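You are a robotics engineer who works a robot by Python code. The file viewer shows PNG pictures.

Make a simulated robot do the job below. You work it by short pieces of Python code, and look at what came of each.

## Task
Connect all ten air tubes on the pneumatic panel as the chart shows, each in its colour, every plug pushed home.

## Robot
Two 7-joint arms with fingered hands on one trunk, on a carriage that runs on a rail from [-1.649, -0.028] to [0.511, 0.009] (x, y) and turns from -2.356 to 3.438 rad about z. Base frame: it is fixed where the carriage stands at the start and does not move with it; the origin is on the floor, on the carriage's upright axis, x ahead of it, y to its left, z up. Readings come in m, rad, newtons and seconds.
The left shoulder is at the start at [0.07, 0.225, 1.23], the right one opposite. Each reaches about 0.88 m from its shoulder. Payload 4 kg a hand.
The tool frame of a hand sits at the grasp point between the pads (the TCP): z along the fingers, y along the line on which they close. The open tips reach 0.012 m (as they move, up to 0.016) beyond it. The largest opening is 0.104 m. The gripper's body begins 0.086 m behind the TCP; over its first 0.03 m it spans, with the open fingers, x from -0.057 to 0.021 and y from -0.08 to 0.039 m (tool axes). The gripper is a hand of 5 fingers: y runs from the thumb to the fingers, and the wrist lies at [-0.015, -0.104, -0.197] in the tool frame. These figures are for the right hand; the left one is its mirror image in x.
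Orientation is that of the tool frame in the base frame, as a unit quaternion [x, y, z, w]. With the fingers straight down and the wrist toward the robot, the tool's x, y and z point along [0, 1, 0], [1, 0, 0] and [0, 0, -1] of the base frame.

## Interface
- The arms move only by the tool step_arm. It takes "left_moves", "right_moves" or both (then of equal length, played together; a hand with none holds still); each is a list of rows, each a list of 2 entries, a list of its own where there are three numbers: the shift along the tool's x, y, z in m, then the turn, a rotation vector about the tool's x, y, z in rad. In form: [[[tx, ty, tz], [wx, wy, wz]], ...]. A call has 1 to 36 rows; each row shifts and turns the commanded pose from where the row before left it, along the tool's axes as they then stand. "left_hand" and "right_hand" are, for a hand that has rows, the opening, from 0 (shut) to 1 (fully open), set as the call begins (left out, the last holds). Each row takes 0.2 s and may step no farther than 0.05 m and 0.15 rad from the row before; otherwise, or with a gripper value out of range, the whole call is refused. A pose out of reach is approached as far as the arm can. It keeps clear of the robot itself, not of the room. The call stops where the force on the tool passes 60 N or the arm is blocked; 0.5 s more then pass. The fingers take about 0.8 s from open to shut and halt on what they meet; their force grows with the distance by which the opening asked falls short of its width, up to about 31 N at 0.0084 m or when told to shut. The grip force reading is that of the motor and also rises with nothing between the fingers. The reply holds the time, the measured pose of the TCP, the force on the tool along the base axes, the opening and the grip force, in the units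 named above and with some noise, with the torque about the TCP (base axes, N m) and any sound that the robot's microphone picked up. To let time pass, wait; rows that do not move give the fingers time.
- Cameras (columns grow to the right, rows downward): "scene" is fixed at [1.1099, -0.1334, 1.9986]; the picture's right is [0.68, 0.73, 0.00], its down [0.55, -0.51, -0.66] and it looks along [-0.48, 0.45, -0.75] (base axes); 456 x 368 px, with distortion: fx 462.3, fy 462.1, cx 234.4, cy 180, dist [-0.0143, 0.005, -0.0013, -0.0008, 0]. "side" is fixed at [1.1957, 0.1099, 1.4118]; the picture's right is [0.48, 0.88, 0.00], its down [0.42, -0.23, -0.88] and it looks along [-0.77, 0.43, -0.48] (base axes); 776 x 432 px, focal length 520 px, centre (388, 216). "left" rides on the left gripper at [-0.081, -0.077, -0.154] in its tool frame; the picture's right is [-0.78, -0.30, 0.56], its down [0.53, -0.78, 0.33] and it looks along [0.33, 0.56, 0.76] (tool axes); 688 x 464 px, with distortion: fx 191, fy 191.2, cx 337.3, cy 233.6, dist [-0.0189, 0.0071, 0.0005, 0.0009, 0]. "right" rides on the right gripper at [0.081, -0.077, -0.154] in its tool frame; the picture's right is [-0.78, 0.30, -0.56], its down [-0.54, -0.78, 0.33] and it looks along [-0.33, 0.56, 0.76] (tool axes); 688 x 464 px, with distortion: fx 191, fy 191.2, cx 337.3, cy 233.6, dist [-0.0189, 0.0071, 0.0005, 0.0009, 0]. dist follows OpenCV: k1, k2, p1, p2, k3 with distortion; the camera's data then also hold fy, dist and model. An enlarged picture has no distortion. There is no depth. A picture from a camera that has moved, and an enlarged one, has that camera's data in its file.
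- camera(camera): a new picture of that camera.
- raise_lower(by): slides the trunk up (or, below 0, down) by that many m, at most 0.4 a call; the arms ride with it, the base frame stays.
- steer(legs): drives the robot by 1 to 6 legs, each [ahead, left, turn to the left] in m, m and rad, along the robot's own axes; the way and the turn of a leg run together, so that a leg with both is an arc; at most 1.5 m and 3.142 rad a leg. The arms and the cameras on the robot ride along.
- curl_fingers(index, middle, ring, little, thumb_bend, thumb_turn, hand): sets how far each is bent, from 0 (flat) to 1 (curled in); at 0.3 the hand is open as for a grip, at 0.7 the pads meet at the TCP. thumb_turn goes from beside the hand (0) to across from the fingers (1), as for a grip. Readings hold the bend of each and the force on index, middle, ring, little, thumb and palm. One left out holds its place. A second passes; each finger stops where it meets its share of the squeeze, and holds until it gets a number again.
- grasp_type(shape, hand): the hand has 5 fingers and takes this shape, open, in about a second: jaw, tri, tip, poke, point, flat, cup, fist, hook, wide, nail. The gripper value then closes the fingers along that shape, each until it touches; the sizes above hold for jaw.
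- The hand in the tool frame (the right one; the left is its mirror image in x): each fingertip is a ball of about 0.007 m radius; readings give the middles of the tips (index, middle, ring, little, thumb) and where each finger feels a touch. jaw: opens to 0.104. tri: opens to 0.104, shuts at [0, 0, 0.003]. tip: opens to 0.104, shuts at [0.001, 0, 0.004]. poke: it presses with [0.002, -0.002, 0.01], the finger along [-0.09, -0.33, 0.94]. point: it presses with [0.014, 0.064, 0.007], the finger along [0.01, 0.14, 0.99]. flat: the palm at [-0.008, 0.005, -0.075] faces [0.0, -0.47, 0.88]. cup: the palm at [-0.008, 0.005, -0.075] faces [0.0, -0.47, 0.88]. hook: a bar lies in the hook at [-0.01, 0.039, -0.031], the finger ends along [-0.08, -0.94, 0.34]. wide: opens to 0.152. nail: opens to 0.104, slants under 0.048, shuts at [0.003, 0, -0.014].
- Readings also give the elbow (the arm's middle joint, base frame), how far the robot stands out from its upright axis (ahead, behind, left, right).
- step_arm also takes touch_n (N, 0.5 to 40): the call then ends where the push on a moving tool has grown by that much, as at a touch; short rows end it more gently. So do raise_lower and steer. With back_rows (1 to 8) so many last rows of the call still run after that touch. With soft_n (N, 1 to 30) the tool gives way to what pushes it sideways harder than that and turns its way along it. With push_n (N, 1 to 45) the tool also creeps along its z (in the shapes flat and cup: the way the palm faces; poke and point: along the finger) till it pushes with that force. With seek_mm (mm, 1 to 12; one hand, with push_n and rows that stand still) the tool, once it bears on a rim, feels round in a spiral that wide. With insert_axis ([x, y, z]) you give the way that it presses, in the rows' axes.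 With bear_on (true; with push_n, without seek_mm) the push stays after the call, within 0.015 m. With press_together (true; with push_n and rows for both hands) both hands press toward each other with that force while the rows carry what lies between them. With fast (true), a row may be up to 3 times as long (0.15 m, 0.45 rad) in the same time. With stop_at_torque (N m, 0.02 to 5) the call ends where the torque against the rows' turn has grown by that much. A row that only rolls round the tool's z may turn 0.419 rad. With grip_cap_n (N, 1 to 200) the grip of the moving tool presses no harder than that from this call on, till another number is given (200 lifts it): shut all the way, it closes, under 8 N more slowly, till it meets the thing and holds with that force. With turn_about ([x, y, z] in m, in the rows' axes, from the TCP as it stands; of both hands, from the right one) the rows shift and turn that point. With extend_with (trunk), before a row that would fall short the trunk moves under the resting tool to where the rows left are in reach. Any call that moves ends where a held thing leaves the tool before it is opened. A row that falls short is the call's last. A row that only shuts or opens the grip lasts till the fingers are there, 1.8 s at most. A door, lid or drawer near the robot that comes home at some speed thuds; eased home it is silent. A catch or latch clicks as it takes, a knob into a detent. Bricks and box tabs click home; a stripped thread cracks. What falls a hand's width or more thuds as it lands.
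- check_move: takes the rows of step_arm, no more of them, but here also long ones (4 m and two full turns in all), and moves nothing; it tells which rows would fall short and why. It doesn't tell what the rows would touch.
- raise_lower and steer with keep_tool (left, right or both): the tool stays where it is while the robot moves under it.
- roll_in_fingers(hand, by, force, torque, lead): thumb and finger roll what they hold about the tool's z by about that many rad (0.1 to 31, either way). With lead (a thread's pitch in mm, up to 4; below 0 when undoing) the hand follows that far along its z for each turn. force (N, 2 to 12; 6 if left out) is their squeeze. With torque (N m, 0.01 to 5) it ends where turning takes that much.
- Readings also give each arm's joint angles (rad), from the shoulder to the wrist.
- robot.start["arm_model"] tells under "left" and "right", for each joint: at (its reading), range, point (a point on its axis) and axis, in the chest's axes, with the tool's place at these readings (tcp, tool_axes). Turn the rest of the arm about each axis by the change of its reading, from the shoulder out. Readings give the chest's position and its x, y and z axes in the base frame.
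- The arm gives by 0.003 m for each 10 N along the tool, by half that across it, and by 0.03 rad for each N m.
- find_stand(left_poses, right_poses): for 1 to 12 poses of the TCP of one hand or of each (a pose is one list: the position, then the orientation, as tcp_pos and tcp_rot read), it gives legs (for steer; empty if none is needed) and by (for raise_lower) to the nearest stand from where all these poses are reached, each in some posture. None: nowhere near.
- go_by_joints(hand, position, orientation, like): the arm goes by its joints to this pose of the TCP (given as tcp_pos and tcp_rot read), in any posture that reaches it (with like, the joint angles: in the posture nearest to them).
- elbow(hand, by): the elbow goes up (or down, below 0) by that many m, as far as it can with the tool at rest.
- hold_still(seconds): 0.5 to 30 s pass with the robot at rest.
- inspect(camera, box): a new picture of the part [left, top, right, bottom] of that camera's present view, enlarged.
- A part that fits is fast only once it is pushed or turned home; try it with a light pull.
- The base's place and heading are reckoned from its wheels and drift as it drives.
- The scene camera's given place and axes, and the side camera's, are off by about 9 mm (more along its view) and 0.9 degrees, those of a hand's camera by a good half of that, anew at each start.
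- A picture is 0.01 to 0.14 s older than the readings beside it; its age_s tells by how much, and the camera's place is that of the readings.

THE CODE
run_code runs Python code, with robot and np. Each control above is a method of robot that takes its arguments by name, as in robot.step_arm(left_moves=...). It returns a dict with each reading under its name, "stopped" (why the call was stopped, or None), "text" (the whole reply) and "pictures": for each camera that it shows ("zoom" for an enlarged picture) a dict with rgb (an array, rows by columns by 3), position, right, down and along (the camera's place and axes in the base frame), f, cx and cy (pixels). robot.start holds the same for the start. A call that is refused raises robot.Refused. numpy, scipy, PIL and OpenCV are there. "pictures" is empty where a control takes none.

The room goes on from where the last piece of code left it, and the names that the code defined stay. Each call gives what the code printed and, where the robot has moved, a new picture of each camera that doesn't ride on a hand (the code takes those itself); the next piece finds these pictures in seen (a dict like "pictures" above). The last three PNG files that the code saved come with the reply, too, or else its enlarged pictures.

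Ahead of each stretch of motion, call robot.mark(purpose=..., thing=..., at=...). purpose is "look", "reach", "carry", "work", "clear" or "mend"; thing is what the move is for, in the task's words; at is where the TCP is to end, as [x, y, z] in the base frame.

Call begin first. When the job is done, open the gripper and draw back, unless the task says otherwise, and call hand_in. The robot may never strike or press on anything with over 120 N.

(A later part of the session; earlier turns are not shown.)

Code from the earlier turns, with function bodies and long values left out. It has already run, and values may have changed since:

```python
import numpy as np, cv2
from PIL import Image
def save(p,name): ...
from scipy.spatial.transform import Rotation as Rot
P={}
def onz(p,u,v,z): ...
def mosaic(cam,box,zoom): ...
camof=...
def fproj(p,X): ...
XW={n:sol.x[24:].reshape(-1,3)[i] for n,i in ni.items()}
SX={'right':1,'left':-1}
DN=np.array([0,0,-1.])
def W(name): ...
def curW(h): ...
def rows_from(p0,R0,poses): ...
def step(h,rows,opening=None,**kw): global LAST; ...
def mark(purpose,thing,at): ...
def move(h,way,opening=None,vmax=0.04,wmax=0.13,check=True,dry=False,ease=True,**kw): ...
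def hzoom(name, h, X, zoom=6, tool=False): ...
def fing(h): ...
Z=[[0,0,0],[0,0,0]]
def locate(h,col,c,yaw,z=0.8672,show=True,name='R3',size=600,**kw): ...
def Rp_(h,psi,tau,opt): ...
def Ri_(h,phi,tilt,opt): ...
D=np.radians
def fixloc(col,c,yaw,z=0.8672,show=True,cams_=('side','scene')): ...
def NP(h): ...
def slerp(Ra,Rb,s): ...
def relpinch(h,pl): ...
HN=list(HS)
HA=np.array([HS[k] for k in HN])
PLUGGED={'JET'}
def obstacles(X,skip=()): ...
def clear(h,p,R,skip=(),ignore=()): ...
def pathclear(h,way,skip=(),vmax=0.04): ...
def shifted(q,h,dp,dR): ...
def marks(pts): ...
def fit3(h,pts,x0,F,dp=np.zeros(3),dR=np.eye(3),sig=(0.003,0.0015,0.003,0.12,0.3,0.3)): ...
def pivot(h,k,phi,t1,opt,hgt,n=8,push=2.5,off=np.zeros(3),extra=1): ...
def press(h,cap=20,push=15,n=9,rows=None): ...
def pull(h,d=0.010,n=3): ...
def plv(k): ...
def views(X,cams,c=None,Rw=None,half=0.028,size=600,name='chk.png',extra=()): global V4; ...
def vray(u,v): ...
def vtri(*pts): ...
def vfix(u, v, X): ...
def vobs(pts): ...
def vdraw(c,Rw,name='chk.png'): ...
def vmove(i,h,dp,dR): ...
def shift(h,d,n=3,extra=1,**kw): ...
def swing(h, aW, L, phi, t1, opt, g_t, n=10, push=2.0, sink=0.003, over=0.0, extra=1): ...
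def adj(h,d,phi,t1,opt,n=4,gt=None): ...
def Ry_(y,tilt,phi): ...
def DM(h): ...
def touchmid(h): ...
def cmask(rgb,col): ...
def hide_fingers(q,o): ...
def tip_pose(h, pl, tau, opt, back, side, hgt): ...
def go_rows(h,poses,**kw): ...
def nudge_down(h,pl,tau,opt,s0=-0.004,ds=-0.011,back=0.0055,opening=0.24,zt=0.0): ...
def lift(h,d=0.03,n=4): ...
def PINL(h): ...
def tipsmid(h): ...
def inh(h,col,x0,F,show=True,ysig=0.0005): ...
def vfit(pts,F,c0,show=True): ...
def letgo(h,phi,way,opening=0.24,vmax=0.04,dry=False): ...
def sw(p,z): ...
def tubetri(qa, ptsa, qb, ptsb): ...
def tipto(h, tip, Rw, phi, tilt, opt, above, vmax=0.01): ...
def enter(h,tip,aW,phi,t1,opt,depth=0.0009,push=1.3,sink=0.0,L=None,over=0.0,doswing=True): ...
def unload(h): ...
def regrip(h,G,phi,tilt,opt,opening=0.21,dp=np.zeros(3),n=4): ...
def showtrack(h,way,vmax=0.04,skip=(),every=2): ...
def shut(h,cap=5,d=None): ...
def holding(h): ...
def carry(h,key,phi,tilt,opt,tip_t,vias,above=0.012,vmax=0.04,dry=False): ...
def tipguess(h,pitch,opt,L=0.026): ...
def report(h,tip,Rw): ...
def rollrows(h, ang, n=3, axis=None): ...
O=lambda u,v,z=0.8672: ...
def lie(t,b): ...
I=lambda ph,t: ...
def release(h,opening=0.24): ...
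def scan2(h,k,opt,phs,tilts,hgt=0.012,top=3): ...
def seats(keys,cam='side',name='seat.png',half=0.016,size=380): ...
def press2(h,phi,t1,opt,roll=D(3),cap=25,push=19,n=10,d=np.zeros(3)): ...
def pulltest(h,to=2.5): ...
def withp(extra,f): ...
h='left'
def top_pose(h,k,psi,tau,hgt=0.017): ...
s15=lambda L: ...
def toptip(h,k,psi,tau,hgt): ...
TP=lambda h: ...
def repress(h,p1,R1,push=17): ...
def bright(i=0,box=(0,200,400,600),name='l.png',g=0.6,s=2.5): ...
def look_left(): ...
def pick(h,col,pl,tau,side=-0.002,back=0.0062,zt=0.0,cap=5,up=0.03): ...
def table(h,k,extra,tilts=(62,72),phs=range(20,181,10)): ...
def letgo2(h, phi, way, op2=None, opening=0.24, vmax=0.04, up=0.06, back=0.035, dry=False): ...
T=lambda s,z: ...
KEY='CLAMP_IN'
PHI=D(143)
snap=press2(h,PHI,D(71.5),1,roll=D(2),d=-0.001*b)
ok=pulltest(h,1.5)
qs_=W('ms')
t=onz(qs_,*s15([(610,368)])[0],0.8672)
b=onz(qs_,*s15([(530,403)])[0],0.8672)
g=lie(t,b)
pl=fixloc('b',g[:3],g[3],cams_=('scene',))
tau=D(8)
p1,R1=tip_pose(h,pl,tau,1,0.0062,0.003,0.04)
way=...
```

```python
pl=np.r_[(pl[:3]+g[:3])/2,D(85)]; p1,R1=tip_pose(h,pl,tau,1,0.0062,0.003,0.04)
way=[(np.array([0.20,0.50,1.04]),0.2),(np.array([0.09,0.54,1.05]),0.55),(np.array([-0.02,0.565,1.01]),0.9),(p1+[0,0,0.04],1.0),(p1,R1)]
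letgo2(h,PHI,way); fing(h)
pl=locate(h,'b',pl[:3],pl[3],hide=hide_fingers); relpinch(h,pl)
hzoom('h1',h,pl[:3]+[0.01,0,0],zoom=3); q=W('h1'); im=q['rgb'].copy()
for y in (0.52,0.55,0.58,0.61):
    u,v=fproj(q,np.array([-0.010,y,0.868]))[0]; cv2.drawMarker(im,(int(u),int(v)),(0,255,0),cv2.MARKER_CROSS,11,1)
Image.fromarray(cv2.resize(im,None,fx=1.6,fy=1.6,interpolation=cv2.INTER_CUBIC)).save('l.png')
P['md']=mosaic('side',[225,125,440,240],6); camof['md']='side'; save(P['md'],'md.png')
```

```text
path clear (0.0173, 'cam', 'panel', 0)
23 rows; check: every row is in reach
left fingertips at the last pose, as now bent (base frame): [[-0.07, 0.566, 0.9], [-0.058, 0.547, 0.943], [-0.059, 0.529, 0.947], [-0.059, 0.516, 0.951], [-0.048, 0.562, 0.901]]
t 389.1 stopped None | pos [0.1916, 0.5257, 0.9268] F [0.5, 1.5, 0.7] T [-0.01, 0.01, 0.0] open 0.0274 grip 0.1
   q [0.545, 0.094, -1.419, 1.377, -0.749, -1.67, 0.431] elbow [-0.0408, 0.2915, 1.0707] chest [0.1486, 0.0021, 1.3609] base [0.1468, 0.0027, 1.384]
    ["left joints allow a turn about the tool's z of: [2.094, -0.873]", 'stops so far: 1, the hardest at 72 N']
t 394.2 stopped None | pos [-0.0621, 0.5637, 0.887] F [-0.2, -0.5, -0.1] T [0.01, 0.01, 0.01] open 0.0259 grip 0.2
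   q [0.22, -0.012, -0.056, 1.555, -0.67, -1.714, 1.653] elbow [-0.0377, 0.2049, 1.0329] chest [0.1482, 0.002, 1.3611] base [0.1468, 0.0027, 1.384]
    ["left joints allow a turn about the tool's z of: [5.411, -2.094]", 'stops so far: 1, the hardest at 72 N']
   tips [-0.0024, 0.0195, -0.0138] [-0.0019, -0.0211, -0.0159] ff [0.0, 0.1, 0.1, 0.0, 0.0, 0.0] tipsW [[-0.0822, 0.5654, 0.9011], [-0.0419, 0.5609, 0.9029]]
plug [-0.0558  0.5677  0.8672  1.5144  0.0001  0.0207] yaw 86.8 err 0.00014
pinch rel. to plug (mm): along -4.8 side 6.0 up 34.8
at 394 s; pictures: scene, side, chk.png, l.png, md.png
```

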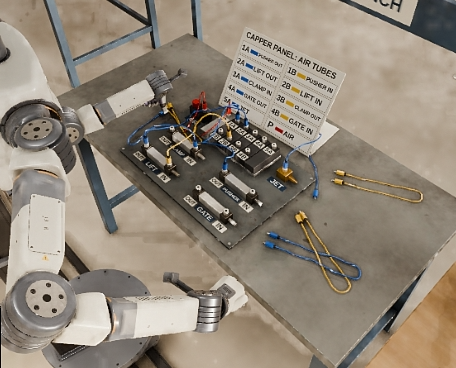

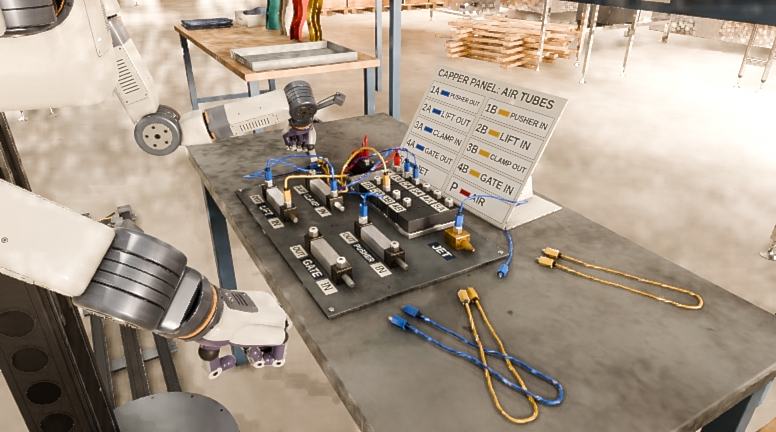

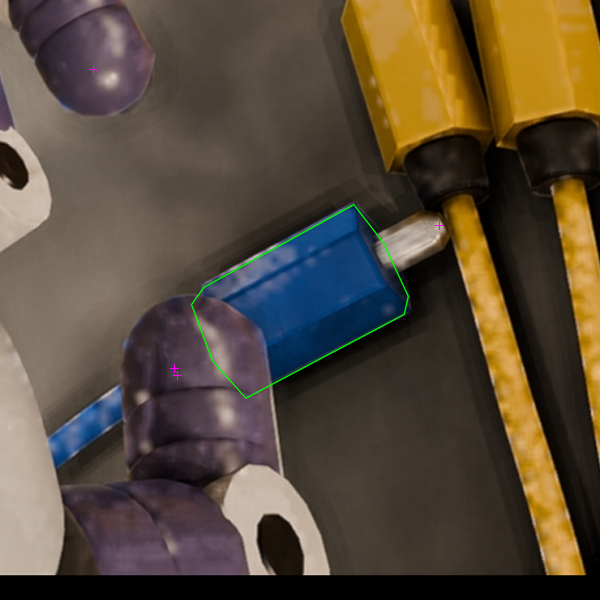

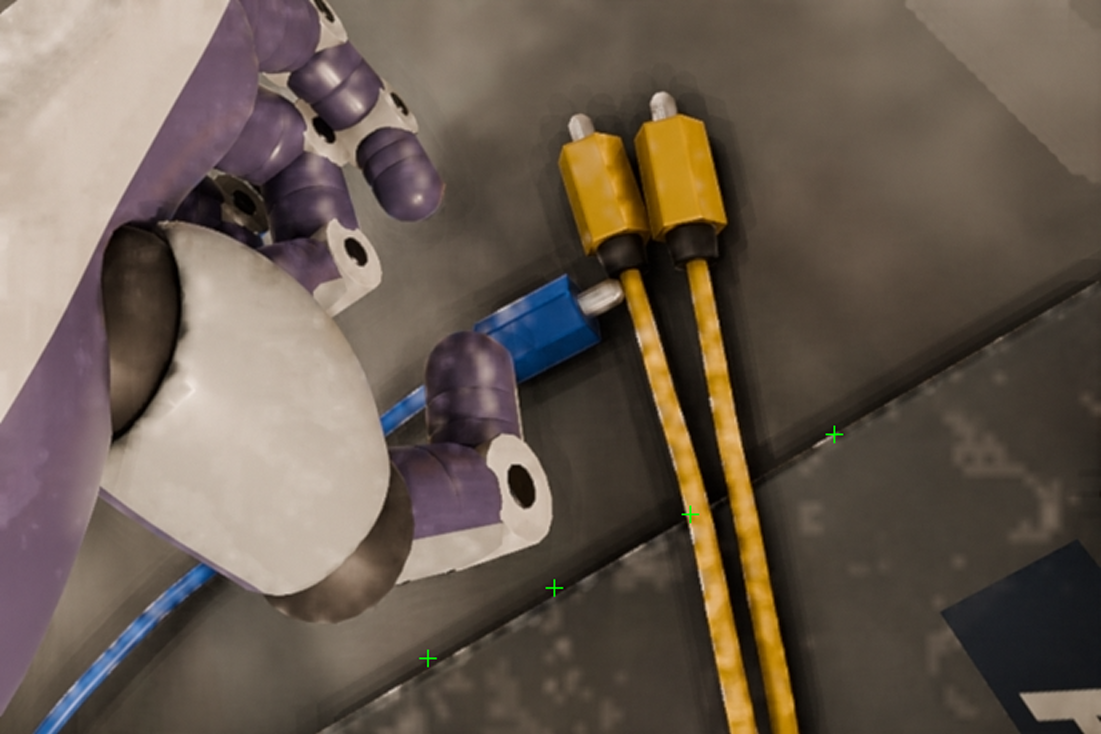

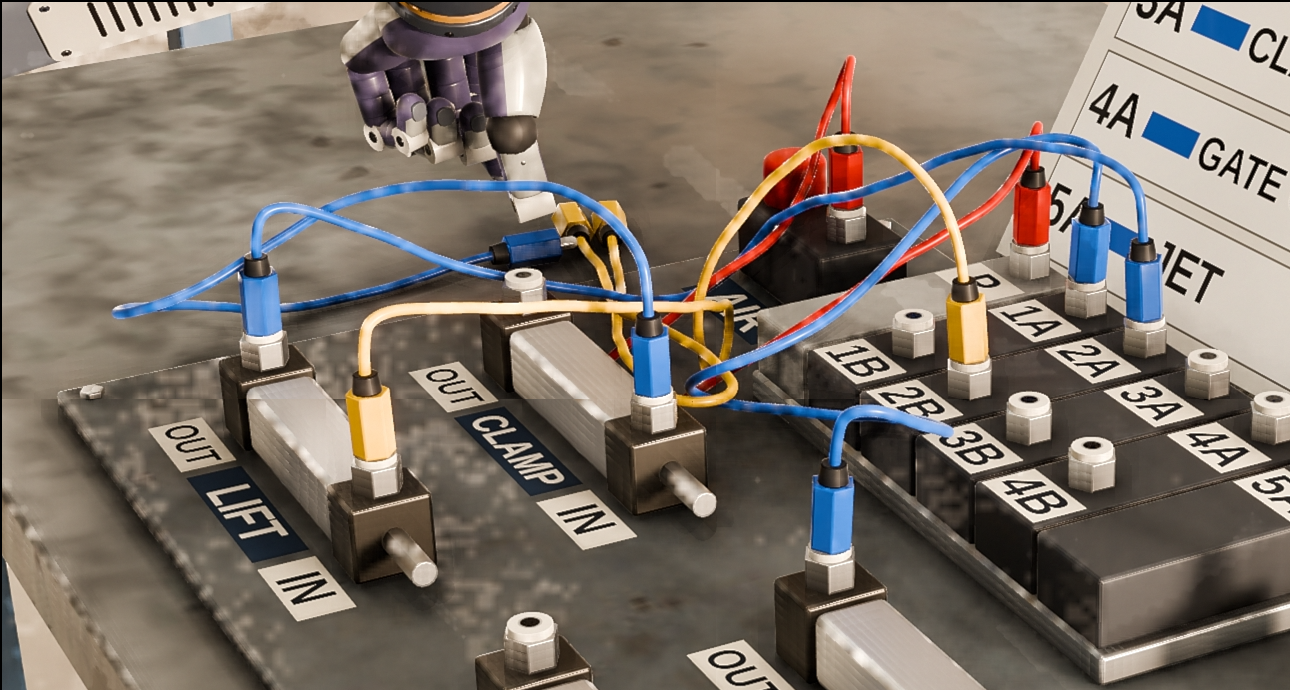

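```python
T=lambda s,z:tip_pose(h,pl,tau,1,0.0062,s,z)
go_rows(h,[T(0.003,0.034),T(0.002,0.025),T(0.002,0.018),T(0.004,0.0148),T(0.0075,0.0135),T(0.0085,0.0135),T(0.006,0.0135)]); fing(h)
pl=locate(h,'b',pl[:3],pl[3],hide=hide_fingers); relpinch(h,pl)
```

```text
t 396.1 stopped None | pos [-0.0612, 0.5619, 0.8563] F [-0.6, -0.8, -0.3] T [-0.01, -0.02, 0.02] open 0.0259 grip 0.2
   q [0.223, -0.026, -0.04, 1.464, -0.675, -1.66, 1.721] elbow [-0.0315, 0.2026, 1.0344] chest [0.1477, 0.0031, 1.361] base [0.1468, 0.0027, 1.384]
    ["left joints allow a turn about the tool's z of: [2.269, -1.92]", 'stops so far: 1, the hardest at 72 N']
   tips [-0.0024, 0.0195, -0.0138] [-0.0019, -0.0211, -0.0159] ff [0.0, 0.0, 0.0, 0.1, 0.1, 0.0] tipsW [[-0.0815, 0.563, 0.8702], [-0.041, 0.56, 0.8724]]
plug [-0.0564  0.5684  0.8672  1.4417  0.0005  0.0299] yaw 82.6 err 0.00018
pinch rel. to plug (mm): along -7.5 side 4.5 up 4.1
at 396 s; pictures: scene, side, chk.png
```

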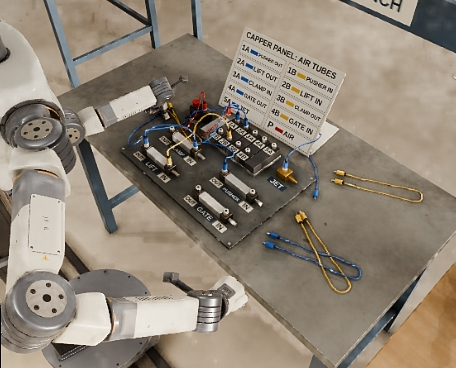

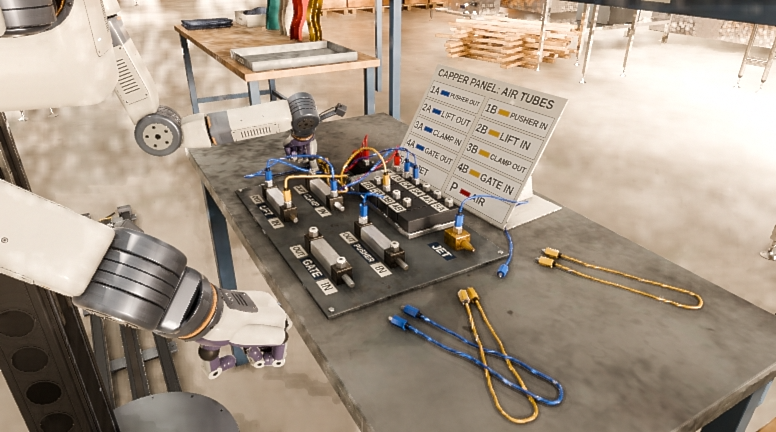

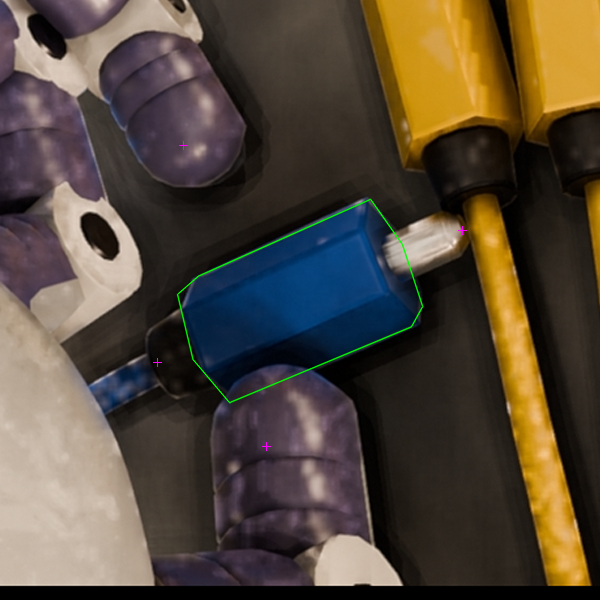

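```python
pick(h,'b',pl,tau,side=0.0042)
```

```text
t 397.3 stopped stopped in row 3 (left hand): the force on the tool changed by as much as was asked; the commanded pose now lies on the row's line, as far along as the tool got | pos [-0.0604, 0.5643, 0.8539] F [1.1, -0.8, 0.8] T [-0.01, -0.02, 0.0] open 0.0259 grip 0.0
   q [0.211, 0.061, -0.14, 1.477, -0.571, -1.66, 1.74] elbow [-0.0597, 0.2052, 1.0285] chest [0.1476, 0.0013, 1.3593] base [0.1468, 0.0027, 1.384]
    ['left_touch: [-, -, -, -, [0.0025, -0.0226, -0.0075]]', "left joints allow a turn about the tool's z of: [2.269, -2.094]", 'stops so far: 1, the hardest at 72 N', "stopped in row 3 (left hand): the force on the tool changed by as much as was asked; the commanded pose now lies on the row's line, as far along as the tool got"]
   tips [-0.0024, 0.0195, -0.0138] [-0.0019, -0.0211, -0.0159] ff [0.0, 0.0, 0.1, 0.0, 0.9, 0.0] tipsW [[-0.0805, 0.5668, 0.8679], [-0.0403, 0.5607, 0.8699]]
plug [-0.0578  0.5668  0.8672  1.4441  0.0002  0.0409] yaw 82.7 err 0.00028
pinch rel. to plug (mm): along -3.4 side 2.2 up 1.7
t 398.9 stopped None | pos [-0.0608, 0.5633, 0.8519] F [1.4, 0.4, 2.6] T [-0.01, 0.0, -0.04] open 0.0096 grip 5.4
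   q [0.204, 0.061, -0.138, 1.482, -0.572, -1.658, 1.742] elbow [-0.0619, 0.2024, 1.0325] chest [0.1478, 0.0012, 1.3593] base [0.1469, 0.0027, 1.384]
    ['left_touch: [[-0.0026, 0.0062, -0.0135], -, -, -, [-0.003, -0.0099, -0.0137]]', "left joints allow a turn about the tool's z of: [2.269, -2.094]", 'stops so far: 1, the hardest at 72 N']
   tips [-0.0043, 0.0088, -0.0143] [-0.0027, -0.0141, -0.0159] ff [7.4, 0.0, 0.1, 0.1, 6.4, 0.0] tipsW [[-0.07, 0.5662, 0.8667], [-0.0476, 0.5614, 0.868]]
t 400.1 stopped None | pos [-0.0614, 0.5621, 0.8813] F [-0.6, -0.3, 1.6] T [-0.03, -0.02, -0.05] open 0.0094 grip 3.3
   q [0.209, 0.061, -0.133, 1.566, -0.579, -1.73, 1.688] elbow [-0.0641, 0.204, 1.0328] chest [0.1475, 0.0013, 1.3593] base [0.1468, 0.0027, 1.384]
    ['left_touch: [[-0.0038, 0.0032, -0.014], -, -, -, [-0.003, -0.0103, -0.0143]]', "left joints allow a turn about the tool's z of: [2.269, -2.094]", 'stops so far: 1, the hardest at 72 N']
   tips [-0.0034, 0.0094, -0.0127] [-0.0031, -0.0156, -0.0152] ff [3.0, 0.0, 0.0, 0.1, 3.0, 0.0] tipsW [[-0.0713, 0.5644, 0.8944], [-0.0466, 0.5605, 0.8968]]
holding True
at 400 s; pictures: scene, side, chk.png
```

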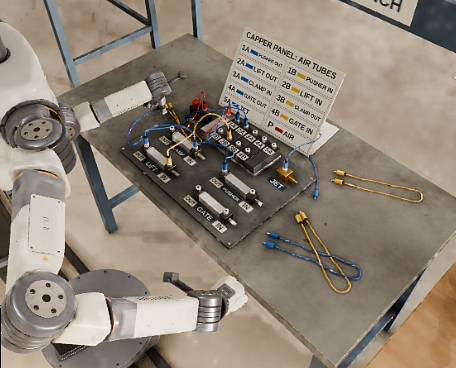

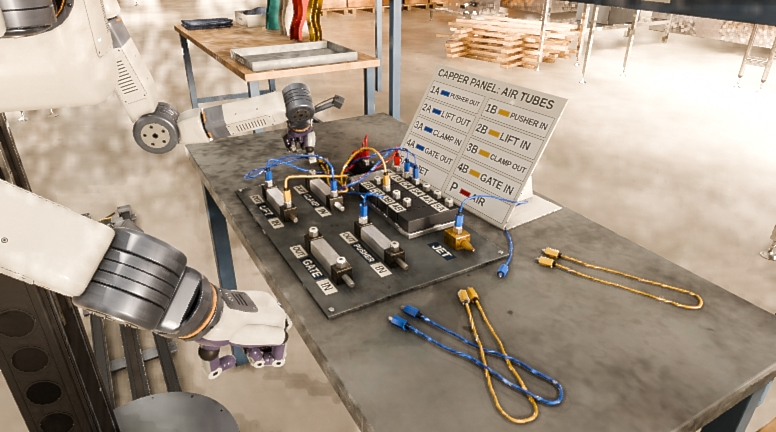

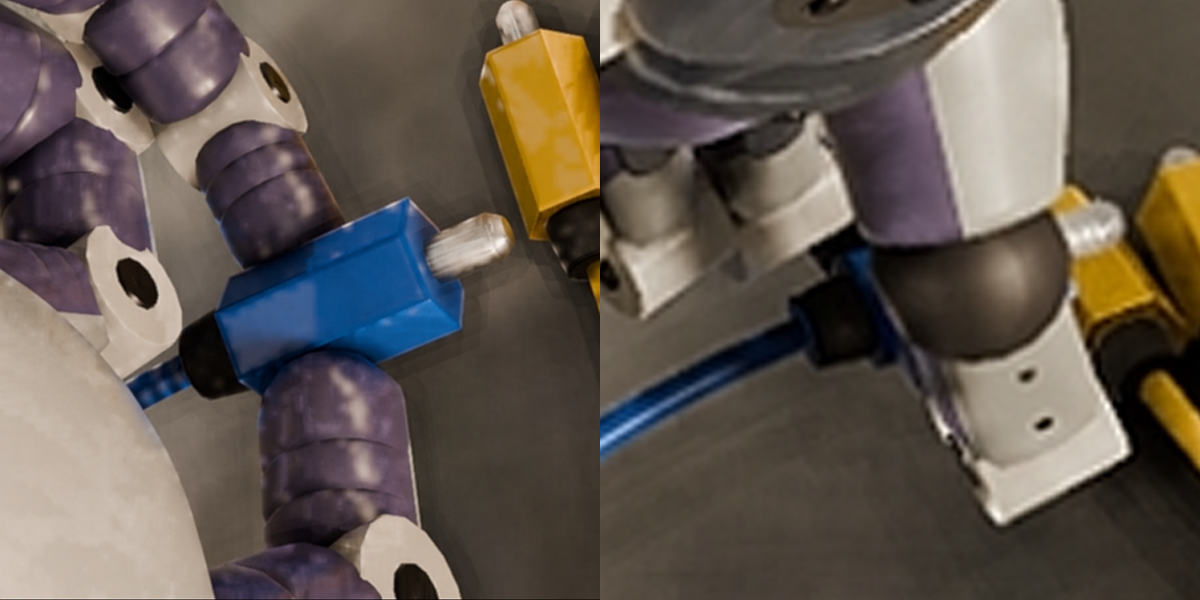

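```python
KEY='3A'; PHI=D(118)
scan2(h,KEY,1,[116,118,120],[62,72,75],top=4)
p0,R0=curW(h); R1=Ri_(h,PHI,D(63),1); print(np.degrees(Rot.from_matrix(R0.T@R1).magnitude()), R0@Rot.from_matrix(R0.T@R1).as_rotvec())
def viaR(psi,tau): return Rp_(h,D(psi),D(tau),1)
def carry2(h,key,phi,tilt,tip_t,vias,above=0.009,vmax=0.04,dry=False,**kw):
    # vias: (x,y,z,psi,tau) in degrees
    R1=Ri_(h,phi,tilt,1); p1=XW[key]+[0,0,above]-R1@tip_t
    way=[(np.array(v[:3]),Rp_(h,D(v[3]),D(v[4]),1)) for v in vias]
    way+=[(p1+[0,0,0.03],slerp(way[-1][1],R1,0.95)),(p1,R1)]
    pc=pathclear(h,way,vmax=vmax); print('path clear',pc)
    if dry: showtrack(h,way,vmax); return move(h,way,vmax=vmax,dry=True)
    if pc[0]<0.002: raise RuntimeError('too close')
    mark('carry',CARRY,p1); move(h,way,vmax=vmax,**kw); fing(h); print('holding',holding(h))
vias=[(-0.06,0.565,0.96,78,5),(-0.03,0.585,1.04,50,-5),(0.08,0.62,1.08,5,-22),(0.21,0.66,1.07,-40,-45),(0.272,0.715,1.025,-58,-59)]
carry2(h,KEY,PHI,D(63),tipguess(h,3,1),vias,dry=True)
```

```text
3A 116 62 [(5.4, 't_ip', 'p2A'), (8.6, 'i_dip', 'p4A'), (17.7, 't_meta', 'p2B'), (19.1, 'i_dip', 'manifold')]
3A 116 72 [(6.5, 't_ip', 'p2A'), (7.5, 'i_dip', 'p4A'), (11.8, 't_meta', 'p3B'), (14.8, 'cam', 'panel')]
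3A 116 75 [(6.0, 'cam', 'panel'), (6.7, 't_ip', 'p2A'), (7.1, 'i_dip', 'p4A'), (8.5, 't_meta', 'p3B')]
3A 118 62 [(6.8, 't_ip', 'p2A'), (8.8, 'i_dip', 'p4A'), (14.7, 'cam', 'pPUSHER_OUT'), (19.1, 'i_dip', 'manifold')]
3A 118 72 [(7.6, 'i_dip', 'p4A'), (7.8, 't_ip', 'p2A'), (11.7, 't_meta', 'p3B'), (11.9, 'cam', 'PUSHER')]
3A 118 75 [(6.0, 'cam', 'panel'), (7.3, 'i_dip', 'p4A'), (8.1, 't_ip', 'p2A'), (8.5, 't_meta', 'p3B')]
3A 120 62 [(8.0, 'cam', 'pPUSHER_OUT'), (8.2, 't_ip', 'p2A'), (9.0, 'i_dip', 'p4A'), (19.1, 'i_dip', 'manifold')]
3A 120 72 [(5.5, 'cam', 'PUSHER'), (7.9, 'i_dip', 'p4A'), (9.2, 't_ip', 'p2A'), (9.4, 'cam', 'pPUSHER_OUT')]
3A 120 75 [(5.8, 'cam', 'PUSHER'), (6.0, 'cam', 'panel'), (7.3, 'i_mid', 'p4A'), (8.5, 't_meta', 'p3B')]
151.31829325147504 [-0.284   1.5597 -2.1123]
path clear (-0.0023, 't_ip', 'p2A', 26)
0 [-0.062  0.562  0.899] (0.0408, 't_ip', 'panel') [ 0.22  0.06 -0.13  1.61 -0.58 -1.77  1.64] 0.0 0.24 [-0.06  0.21  1.03]
2 [-0.06   0.565  0.964] (0.104, 't_ip', 'pCLAMP_OUT') [ 0.29  0.07 -0.12  1.73 -0.59 -1.92  1.42] 0.0 0.09 [-0.06  0.23  1.04]
4 [-0.049  0.574  1.01 ] (0.1321, 't_ip', 'pCLAMP_OUT') [ 0.36  0.08 -0.15  1.8  -0.57 -1.97  1.14] 0.0 0.04 [-0.06  0.25  1.05]
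6 [-0.03   0.585  1.04 ] (0.1453, 'i_tip', 'knob') [ 0.44  0.09 -0.18  1.8  -0.52 -1.99  0.9 ] 0.0 0.02 [-0.06  0.28  1.06]
8 [-0.005  0.595  1.058] (0.1423, 'i_tip', 'pAIR') [ 0.49  0.08 -0.25  1.79 -0.5  -1.97  0.72] 0.0 0.04 [-0.05  0.29  1.07]
10 [0.03  0.605 1.072] (0.135, 'i_tip', 'pAIR') [ 0.55  0.07 -0.34  1.76 -0.46 -1.94  0.56] 0.0 0.07 [-0.04  0.3   1.08]
12 [0.067 0.616 1.079] (0.1326, 'i_dip', 'pAIR') [ 0.61  0.07 -0.43  1.71 -0.39 -1.9   0.42] 0.0 0.1 [-0.04  0.32  1.09]
14 [0.102 0.626 1.08 ] (0.1342, 'i_tip', 'pAIR') [ 0.65  0.08 -0.55  1.66 -0.34 -1.82  0.33] 0.0 0.18 [-0.04  0.33  1.1 ]
16 [0.138 0.635 1.078] (0.1324, 'i_dip', 'pP') [ 0.69  0.09 -0.68  1.63 -0.29 -1.73  0.24] 0.0 0.28 [-0.04  0.34  1.11]
18 [0.176 0.646 1.074] (0.1259, 'i_dip', 'p1A') [ 0.74  0.1  -0.81  1.57 -0.24 -1.61  0.15] 0.0 0.4 [-0.04  0.35  1.12]
20 [0.214 0.662 1.069] (0.1145, 'i_tip', 'p2B') [ 0.8   0.1  -0.93  1.49 -0.19 -1.46  0.06] 0.0 0.51 [-0.03  0.36  1.13]
22 [0.257 0.697 1.045] (0.0872, 'i_tip', 'p2A') [ 0.85  0.07 -1.06  1.29 -0.23 -1.19  0.04] 0.0 0.48 [-0.02  0.37  1.14]
24 [0.281 0.73  0.991] (0.0295, 't_ip', 'p2A') [ 0.86  0.02 -1.17  1.   -0.37 -0.88  0.12] 0.0 0.42 [0.   0.37 1.14]
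26 [0.282 0.731 0.952] (-0.0023, 't_ip', 'p2A') [ 0.84 -0.02 -1.2   0.87 -0.48 -0.79  0.23] 0.0 0.38 [0.01 0.36 1.14]
27 rows; check: every row is in reach
left fingertips at the last pose, as now bent (base frame): [[0.297, 0.725, 0.954], [0.301, 0.692, 0.984], [0.298, 0.691, 1.002], [0.297, 0.691, 1.015], [0.276, 0.712, 0.956]]
at 400 s; pictures: scene, side
```

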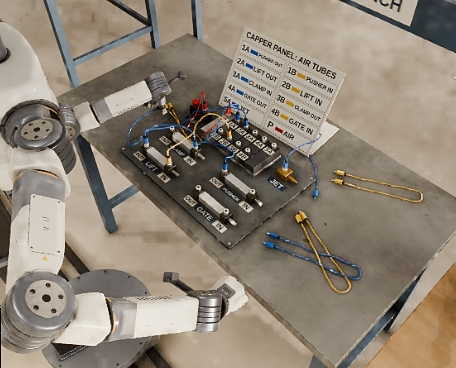

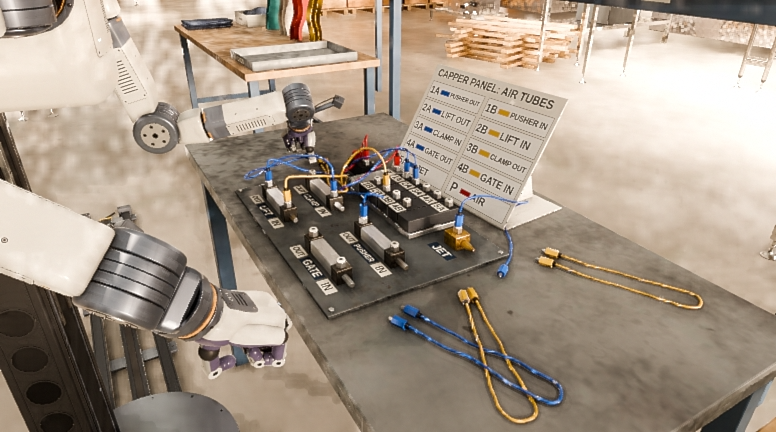

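```python
def hov(h,k,phs,tilts,pitch=3,above=(0.009,-0.001)):
    tt=tipguess(h,pitch,1)
    for ph in phs:
        for t in tilts:
            R=Ri_(h,D(ph),D(t),1); out=[]
            for ab in above:
                p=XW[k]+[0,0,ab]-R@tt; X=(HA[:,:3]*[SX[h],1,1])@R.T+p; ob=obstacles(X,(k,))
                out.append(sorted([(round(float((d-HA[:,3]).min())*1000,1),HN[(d-HA[:,3]).argmin()],kk) for kk,d in ob.items()])[:2])
            print(ph,t,*out)
hov(h,KEY,[118,121,124],[63,68,72,76]); print(touchmid(h))
```

```text
118 63 [(-2.3, 't_ip', 'p2A'), (22.2, 'cam', 'pPUSHER_OUT')] [(-4.8, 't_ip', 'p2A'), (20.4, 'cam', 'pPUSHER_OUT')]
118 68 [(0.3, 't_ip', 'p2A'), (19.7, 'cam', 'pPUSHER_OUT')] [(-2.4, 't_ip', 'p2A'), (19.7, 'cam', 'pPUSHER_OUT')]
118 72 [(2.3, 't_ip', 'p2A'), (19.7, 'cam', 'pPUSHER_OUT')] [(-0.5, 't_ip', 'p2A'), (18.5, 'cam', 'PUSHER')]
118 76 [(4.3, 't_ip', 'p2A'), (18.4, 'cam', 'PUSHER')] [(1.4, 't_ip', 'p2A'), (15.3, 'cam', 'panel')]
121 63 [(-0.4, 't_ip', 'p2A'), (13.7, 'cam', 'pPUSHER_OUT')] [(-3.1, 't_ip', 'p2A'), (11.4, 'cam', 'pPUSHER_OUT')]
121 68 [(2.2, 't_ip', 'p2A'), (10.6, 'cam', 'pPUSHER_OUT')] [(-0.6, 't_ip', 'p2A'), (10.6, 'cam', 'pPUSHER_OUT')]
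121 72 [(4.2, 't_ip', 'p2A'), (10.6, 'cam', 'pPUSHER_OUT')] [(1.3, 't_ip', 'p2A'), (10.4, 'cam', 'PUSHER')]
121 76 [(6.3, 't_ip', 'p2A'), (10.2, 'cam', 'PUSHER')] [(3.3, 't_ip', 'p2A'), (6.3, 'cam', 'PUSHER')]
124 63 [(1.5, 't_ip', 'p2A'), (5.9, 'cam', 'pPUSHER_OUT')] [(-1.3, 't_ip', 'p2A'), (2.9, 'cam', 'pPUSHER_OUT')]
124 68 [(1.9, 'cam', 'pPUSHER_OUT'), (4.1, 't_ip', 'p2A')] [(1.2, 't_ip', 'p2A'), (1.9, 'cam', 'pPUSHER_OUT')]
124 72 [(2.0, 'cam', 'pPUSHER_OUT'), (6.2, 't_ip', 'p2A')] [(2.0, 'cam', 'pPUSHER_OUT'), (3.2, 'cam', 'PUSHER')]
124 76 [(2.6, 'cam', 'pPUSHER_OUT'), (2.8, 'cam', 'PUSHER')] [(-2.6, 'cam', 'PUSHER'), (2.6, 'cam', 'pPUSHER_OUT')]
[-0.0034 -0.0036 -0.0141]
at 400 s; pictures: none, as the robot has not moved
```

```python
PHI=D(121); CARRY='blue plug to 3A'
vias=[(-0.06,0.565,0.96,74,4),(-0.025,0.59,1.035,45,-8),(0.08,0.625,1.075,3,-24),(0.21,0.66,1.07,-40,-45),(0.278,0.712,1.025,-56,-59)]
R1=Ri_(h,PHI,D(64),1); tt=tipguess(h,3,1)-R1.T@np.array([0.0035,-0.001,0])
carry2(h,KEY,PHI,D(64),tt,vias,above=0.010,grip_cap_n=6.5)
views(XW[KEY]+[0,0,0.012],['left','side'],half=0.026); bright(box=(0,150,500,600),s=2.2)
```

```text
path clear (0.0031, 't_ip', 'p2A', 25)
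t 405.7 stopped None | pos [0.286, 0.7284, 0.953] F [-0.4, 0.9, 0.1] T [0.01, -0.01, 0.0] open 0.0102 grip 3.2
   q [0.881, -0.049, -1.306, 0.824, -0.454, -0.859, 0.328] elbow [0.022, 0.3654, 1.1493] chest [0.1475, 0.0013, 1.3598] base [0.1468, 0.0027, 1.384]
    ['left_touch: [[-0.0028, 0.0043, -0.0138], -, -, -, [-0.0029, -0.0102, -0.0132]]', "left joints allow a turn about the tool's z of: [1.047, -0.524]", 'stops so far: 1, the hardest at 72 N']
   tips [-0.0042, 0.0086, -0.0135] [-0.0026, -0.0161, -0.0156] ff [2.3, 0.0, 0.0, 0.0, 2.4, 0.0] tipsW [[0.2996, 0.7206, 0.9551], [0.2789, 0.707, 0.9575]]
holding True
at 406 s; pictures: scene, side, chk.png, l.png
```

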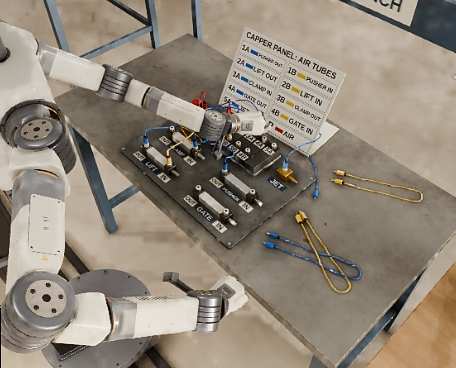

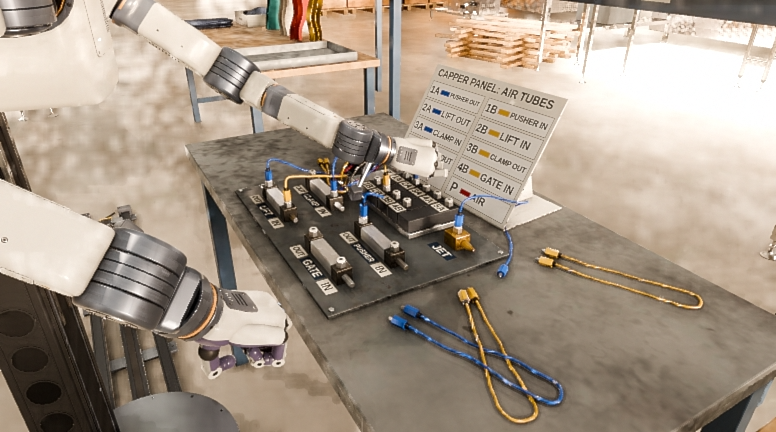

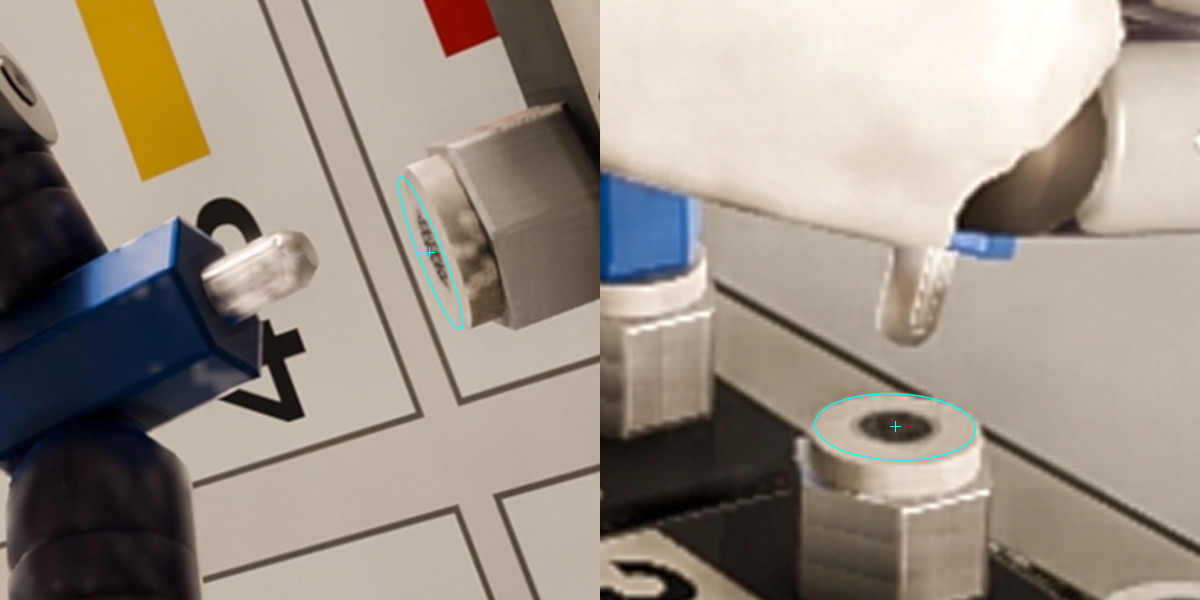

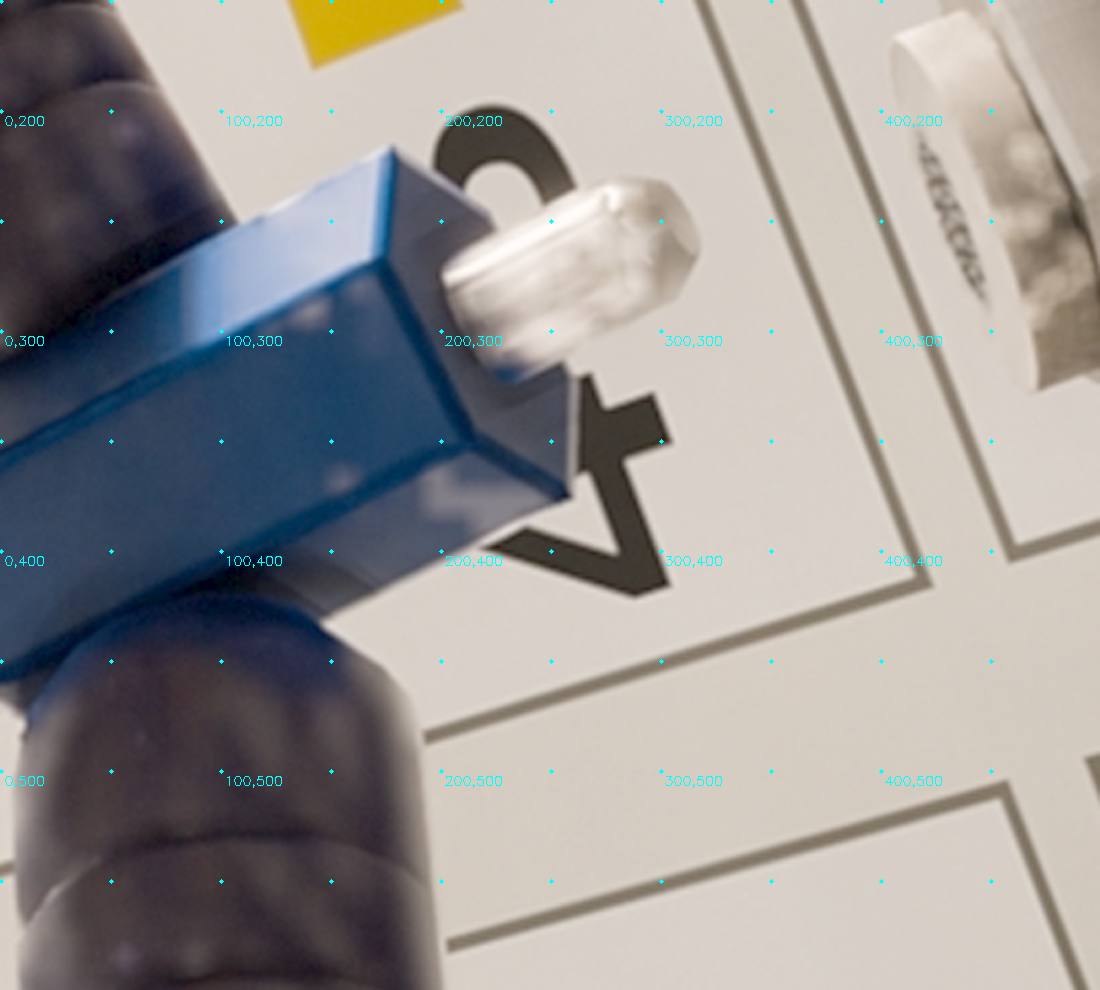

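```python
vfix(433,250,XW[KEY]); vfix(895,426,XW[KEY])
p,R=curW(h); c0=p+R@tipguess(h,3,1,0.005)
cW,Rw,tip=vfit([('tip',308,253),('tip',908,338),('front',178,217),('front',172,269),('front',215,350),('front',259,376),('front',262,319),('front',222,247),('front',1013,258)],R@Rp_(h,0,D(3),1).T,c0)
report(h,tip,Rw); print((vtri((308,253),(908,338))-XW[KEY])*1000)
```

```text
res [[0.1, -0.2], [-0.4, -0.0], [-0.1, -0.3], [-0.0, -0.2], [0.0, 0.3], [0.2, 0.4], [0.0, 0.5], [-0.1, -0.3], [0.7, -0.1]]
tip-port [ 3.9 -2.1 10.4] a [ 0.147 -0.36  -0.921] lean 22.9
L 0.0254 pinch off axis [-0.0008  0.0006 -0.0004] a_t [-0.997 -0.056  0.057] pitch 3.2 corner in tool [-0.07  0.9  -0.42]
tri [0.2938 0.706  0.9333] [0.1 0.1]
[ 3.7248 -1.5545 10.317 ]
at 406 s; pictures: chk.png
```

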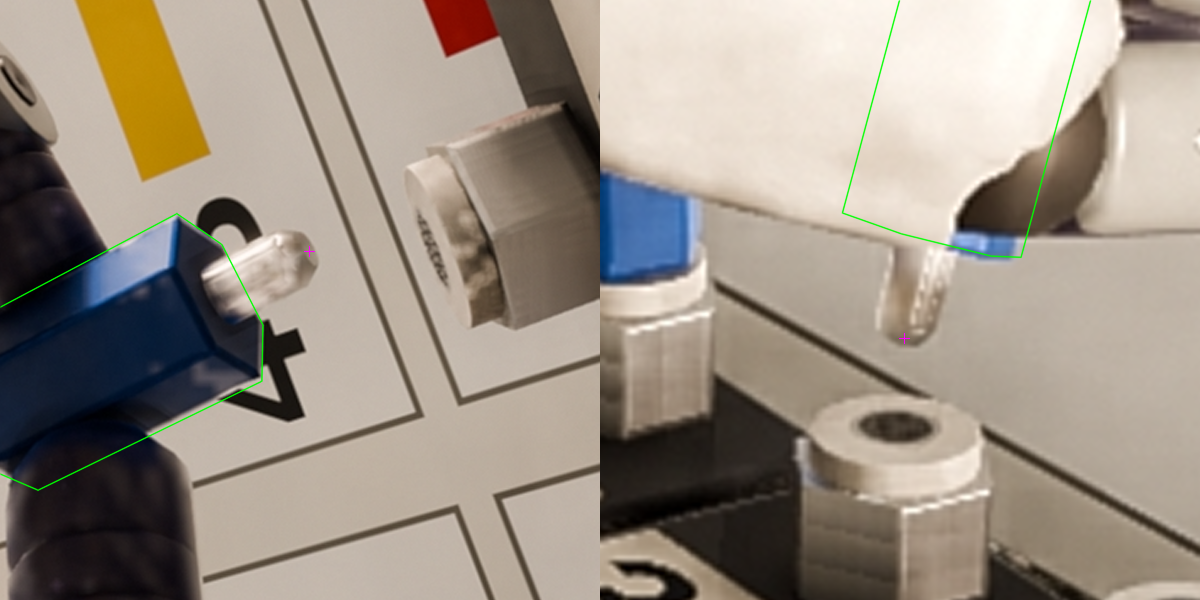

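```python
def enter2(h,tip,aW,phi,t0,t1,depth=0.0009,push=1.5,over=D(1.5),n=4):
    p0,R0=curW(h); g_t=touchmid(h); tt=R0.T@(tip-p0); at=R0.T@aW; R1=Ri_(h,phi,t0,1)
    L=float(np.clip((tip-(p0+R0@g_t))@aW,0.02,0.031)); d=XW[KEY]-[0,0,depth]-tip; poses=[]
    for i in range(1,n+1):
        s=min(1,i/(n-1)); R=slerp(R0,R1,s); poses.append((tip+d*[s,s,0]+d*[0,0,(i/n)**1.3]-R@tt,R))
    print('clear',min(clear(h,p,R,skip=(KEY,)) for p,R in poses))
    step(h,rows_from(p0,R0,poses)+[Z])
    mark('work','plug into port '+KEY,curW(h)[0]-[0,0,0.008])
    aW=curW(h)[1]@at; lean=np.degrees(np.arccos(-aW[2]))
    swing(h,aW,L,phi,t1,1,g_t,n=int(np.clip(lean/4+1,3,10)),push=push,sink=0.0,over=over)
PHI=D(119.5)
enter2(h,tip+[0,0.0002,0],Rw[:,0],PHI,D(71),D(74.5))
views(XW[KEY]+[0,0,0.012],['left','side'],half=0.026)
```

```text
clear (-0.0001, 't_ip', 'p2A')
t 407.0 stopped None | pos [0.2836, 0.7281, 0.945] F [0.5, 0.5, 0.1] T [-0.01, 0.02, 0.03] open 0.0104 grip 2.9
   q [0.894, -0.073, -1.442, 0.744, -0.564, -0.876, 0.468] elbow [0.0303, 0.366, 1.1501] chest [0.1477, 0.0014, 1.3589] base [0.1468, 0.0027, 1.384]
    ['left_touch: [[-0.0032, 0.0047, -0.0149], -, -, -, [-0.0023, -0.0101, -0.0152]]', "left joints allow a turn about the tool's z of: [1.047, -0.349]", 'stops so far: 1, the hardest at 72 N']
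clear (0.0012, 't_ip', 'p2A')
t 408.5 stopped None | pos [0.2841, 0.7235, 0.9463] F [0.5, 1.1, 0.3] T [-0.01, -0.02, -0.03] open 0.0105 grip 3.1
   q [0.88, -0.082, -1.47, 0.735, -0.632, -0.911, 0.499] elbow [0.0343, 0.361, 1.1421] chest [0.1477, 0.0013, 1.3588] base [0.1468, 0.0027, 1.384]
    ['left_touch: [[-0.0041, 0.0042, -0.0146], -, -, -, [-0.0023, -0.0099, -0.015]]', "left joints allow a turn about the tool's z of: [1.047, -0.349]", 'stops so far: 1, the hardest at 72 N']
   tips [-0.0042, 0.0086, -0.0135] [-0.0027, -0.0163, -0.0165] ff [2.3, 0.0, 0.0, 0.0, 2.0, 0.0] tipsW [[0.2976, 0.7152, 0.9459], [0.2771, 0.7008, 0.9481]]
pinch rel port [-0.0027  0.0023  0.0242]
at 408 s; pictures: scene, side, chk.png
```

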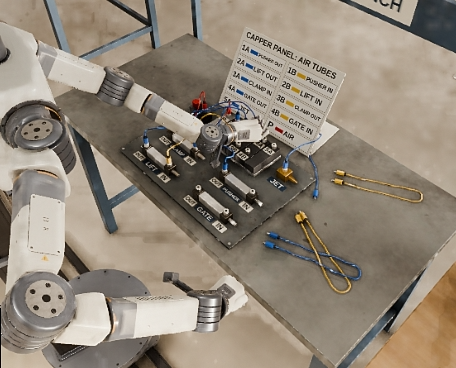

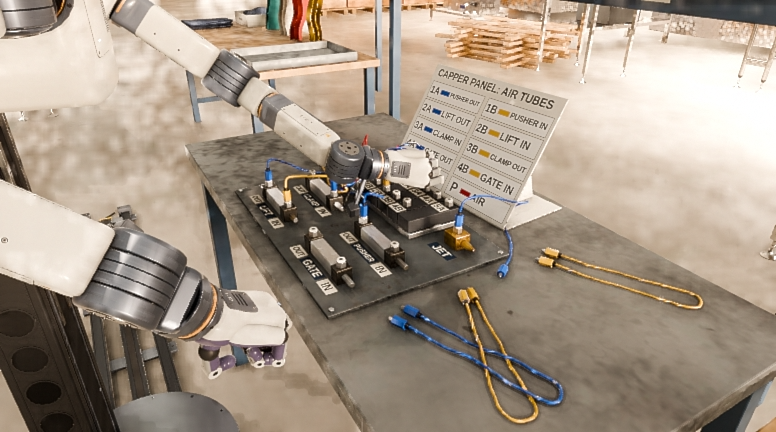

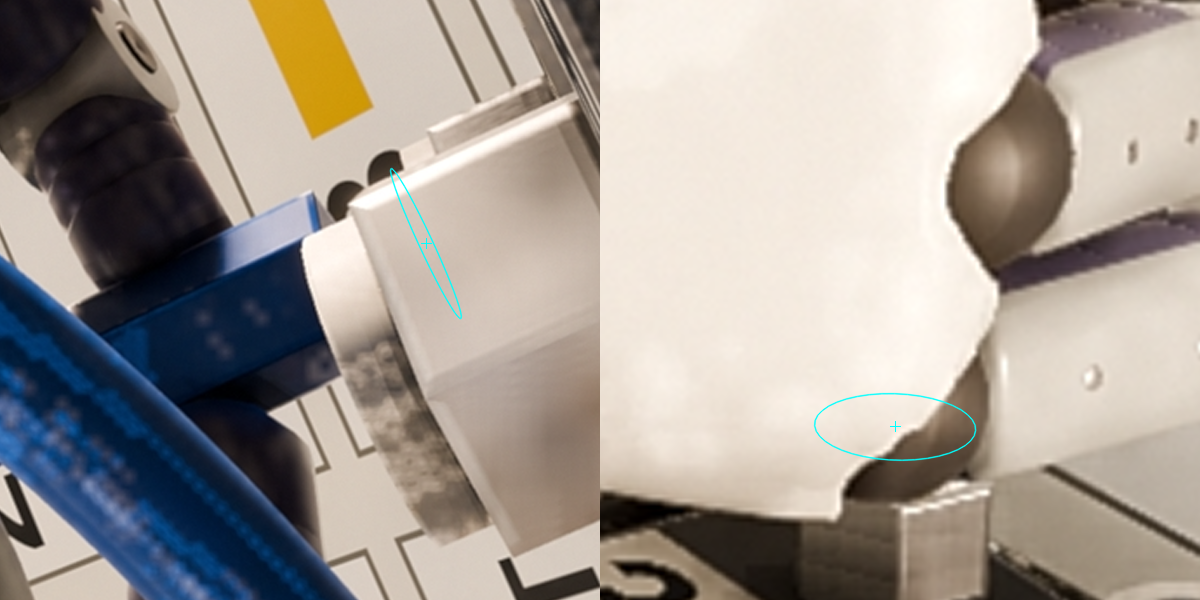

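```python
p0,R0=curW(h)
step(h,adj(h,[0.0022,-0.002,0],PHI,D(74.5),1,n=3,gt=touchmid(h))+[Z]*3,opening=0,grip_cap_n=5,push_n=3,insert_axis=[float(v) for v in R0.T@DN]); fing(h)
p,R=curW(h); print('pinch rel port',(p+R@touchmid(h)-XW[KEY]).round(4))
views(XW[KEY]+[0,0,0.012],['left','scene'],half=0.026)
```

```text
t 409.8 stopped None | pos [0.2868, 0.7182, 0.9437] F [0.3, -0.6, 0.9] T [-0.02, 0.0, -0.02] open 0.0105 grip 3.1
   q [0.876, -0.089, -1.471, 0.728, -0.637, -0.913, 0.504] elbow [0.0371, 0.3615, 1.1451] chest [0.1474, 0.001, 1.3589] base [0.1468, 0.0027, 1.384]
    ['left_touch: [[-0.0036, 0.0035, -0.0138], -, -, -, [-0.0022, -0.0083, -0.0147]]', "left joints allow a turn about the tool's z of: [1.047, -0.349]", 'stops so far: 1, the hardest at 72 N']
   tips [-0.0042, 0.0086, -0.0135] [-0.0018, -0.016, -0.0158] ff [2.2, 0.0, 0.0, 0.0, 2.2, 0.1] tipsW [[0.3002, 0.7099, 0.9432], [0.2795, 0.6965, 0.9462]]
pinch rel port [ 0.0008 -0.0034  0.0217]
at 410 s; pictures: scene, side, chk.png
```

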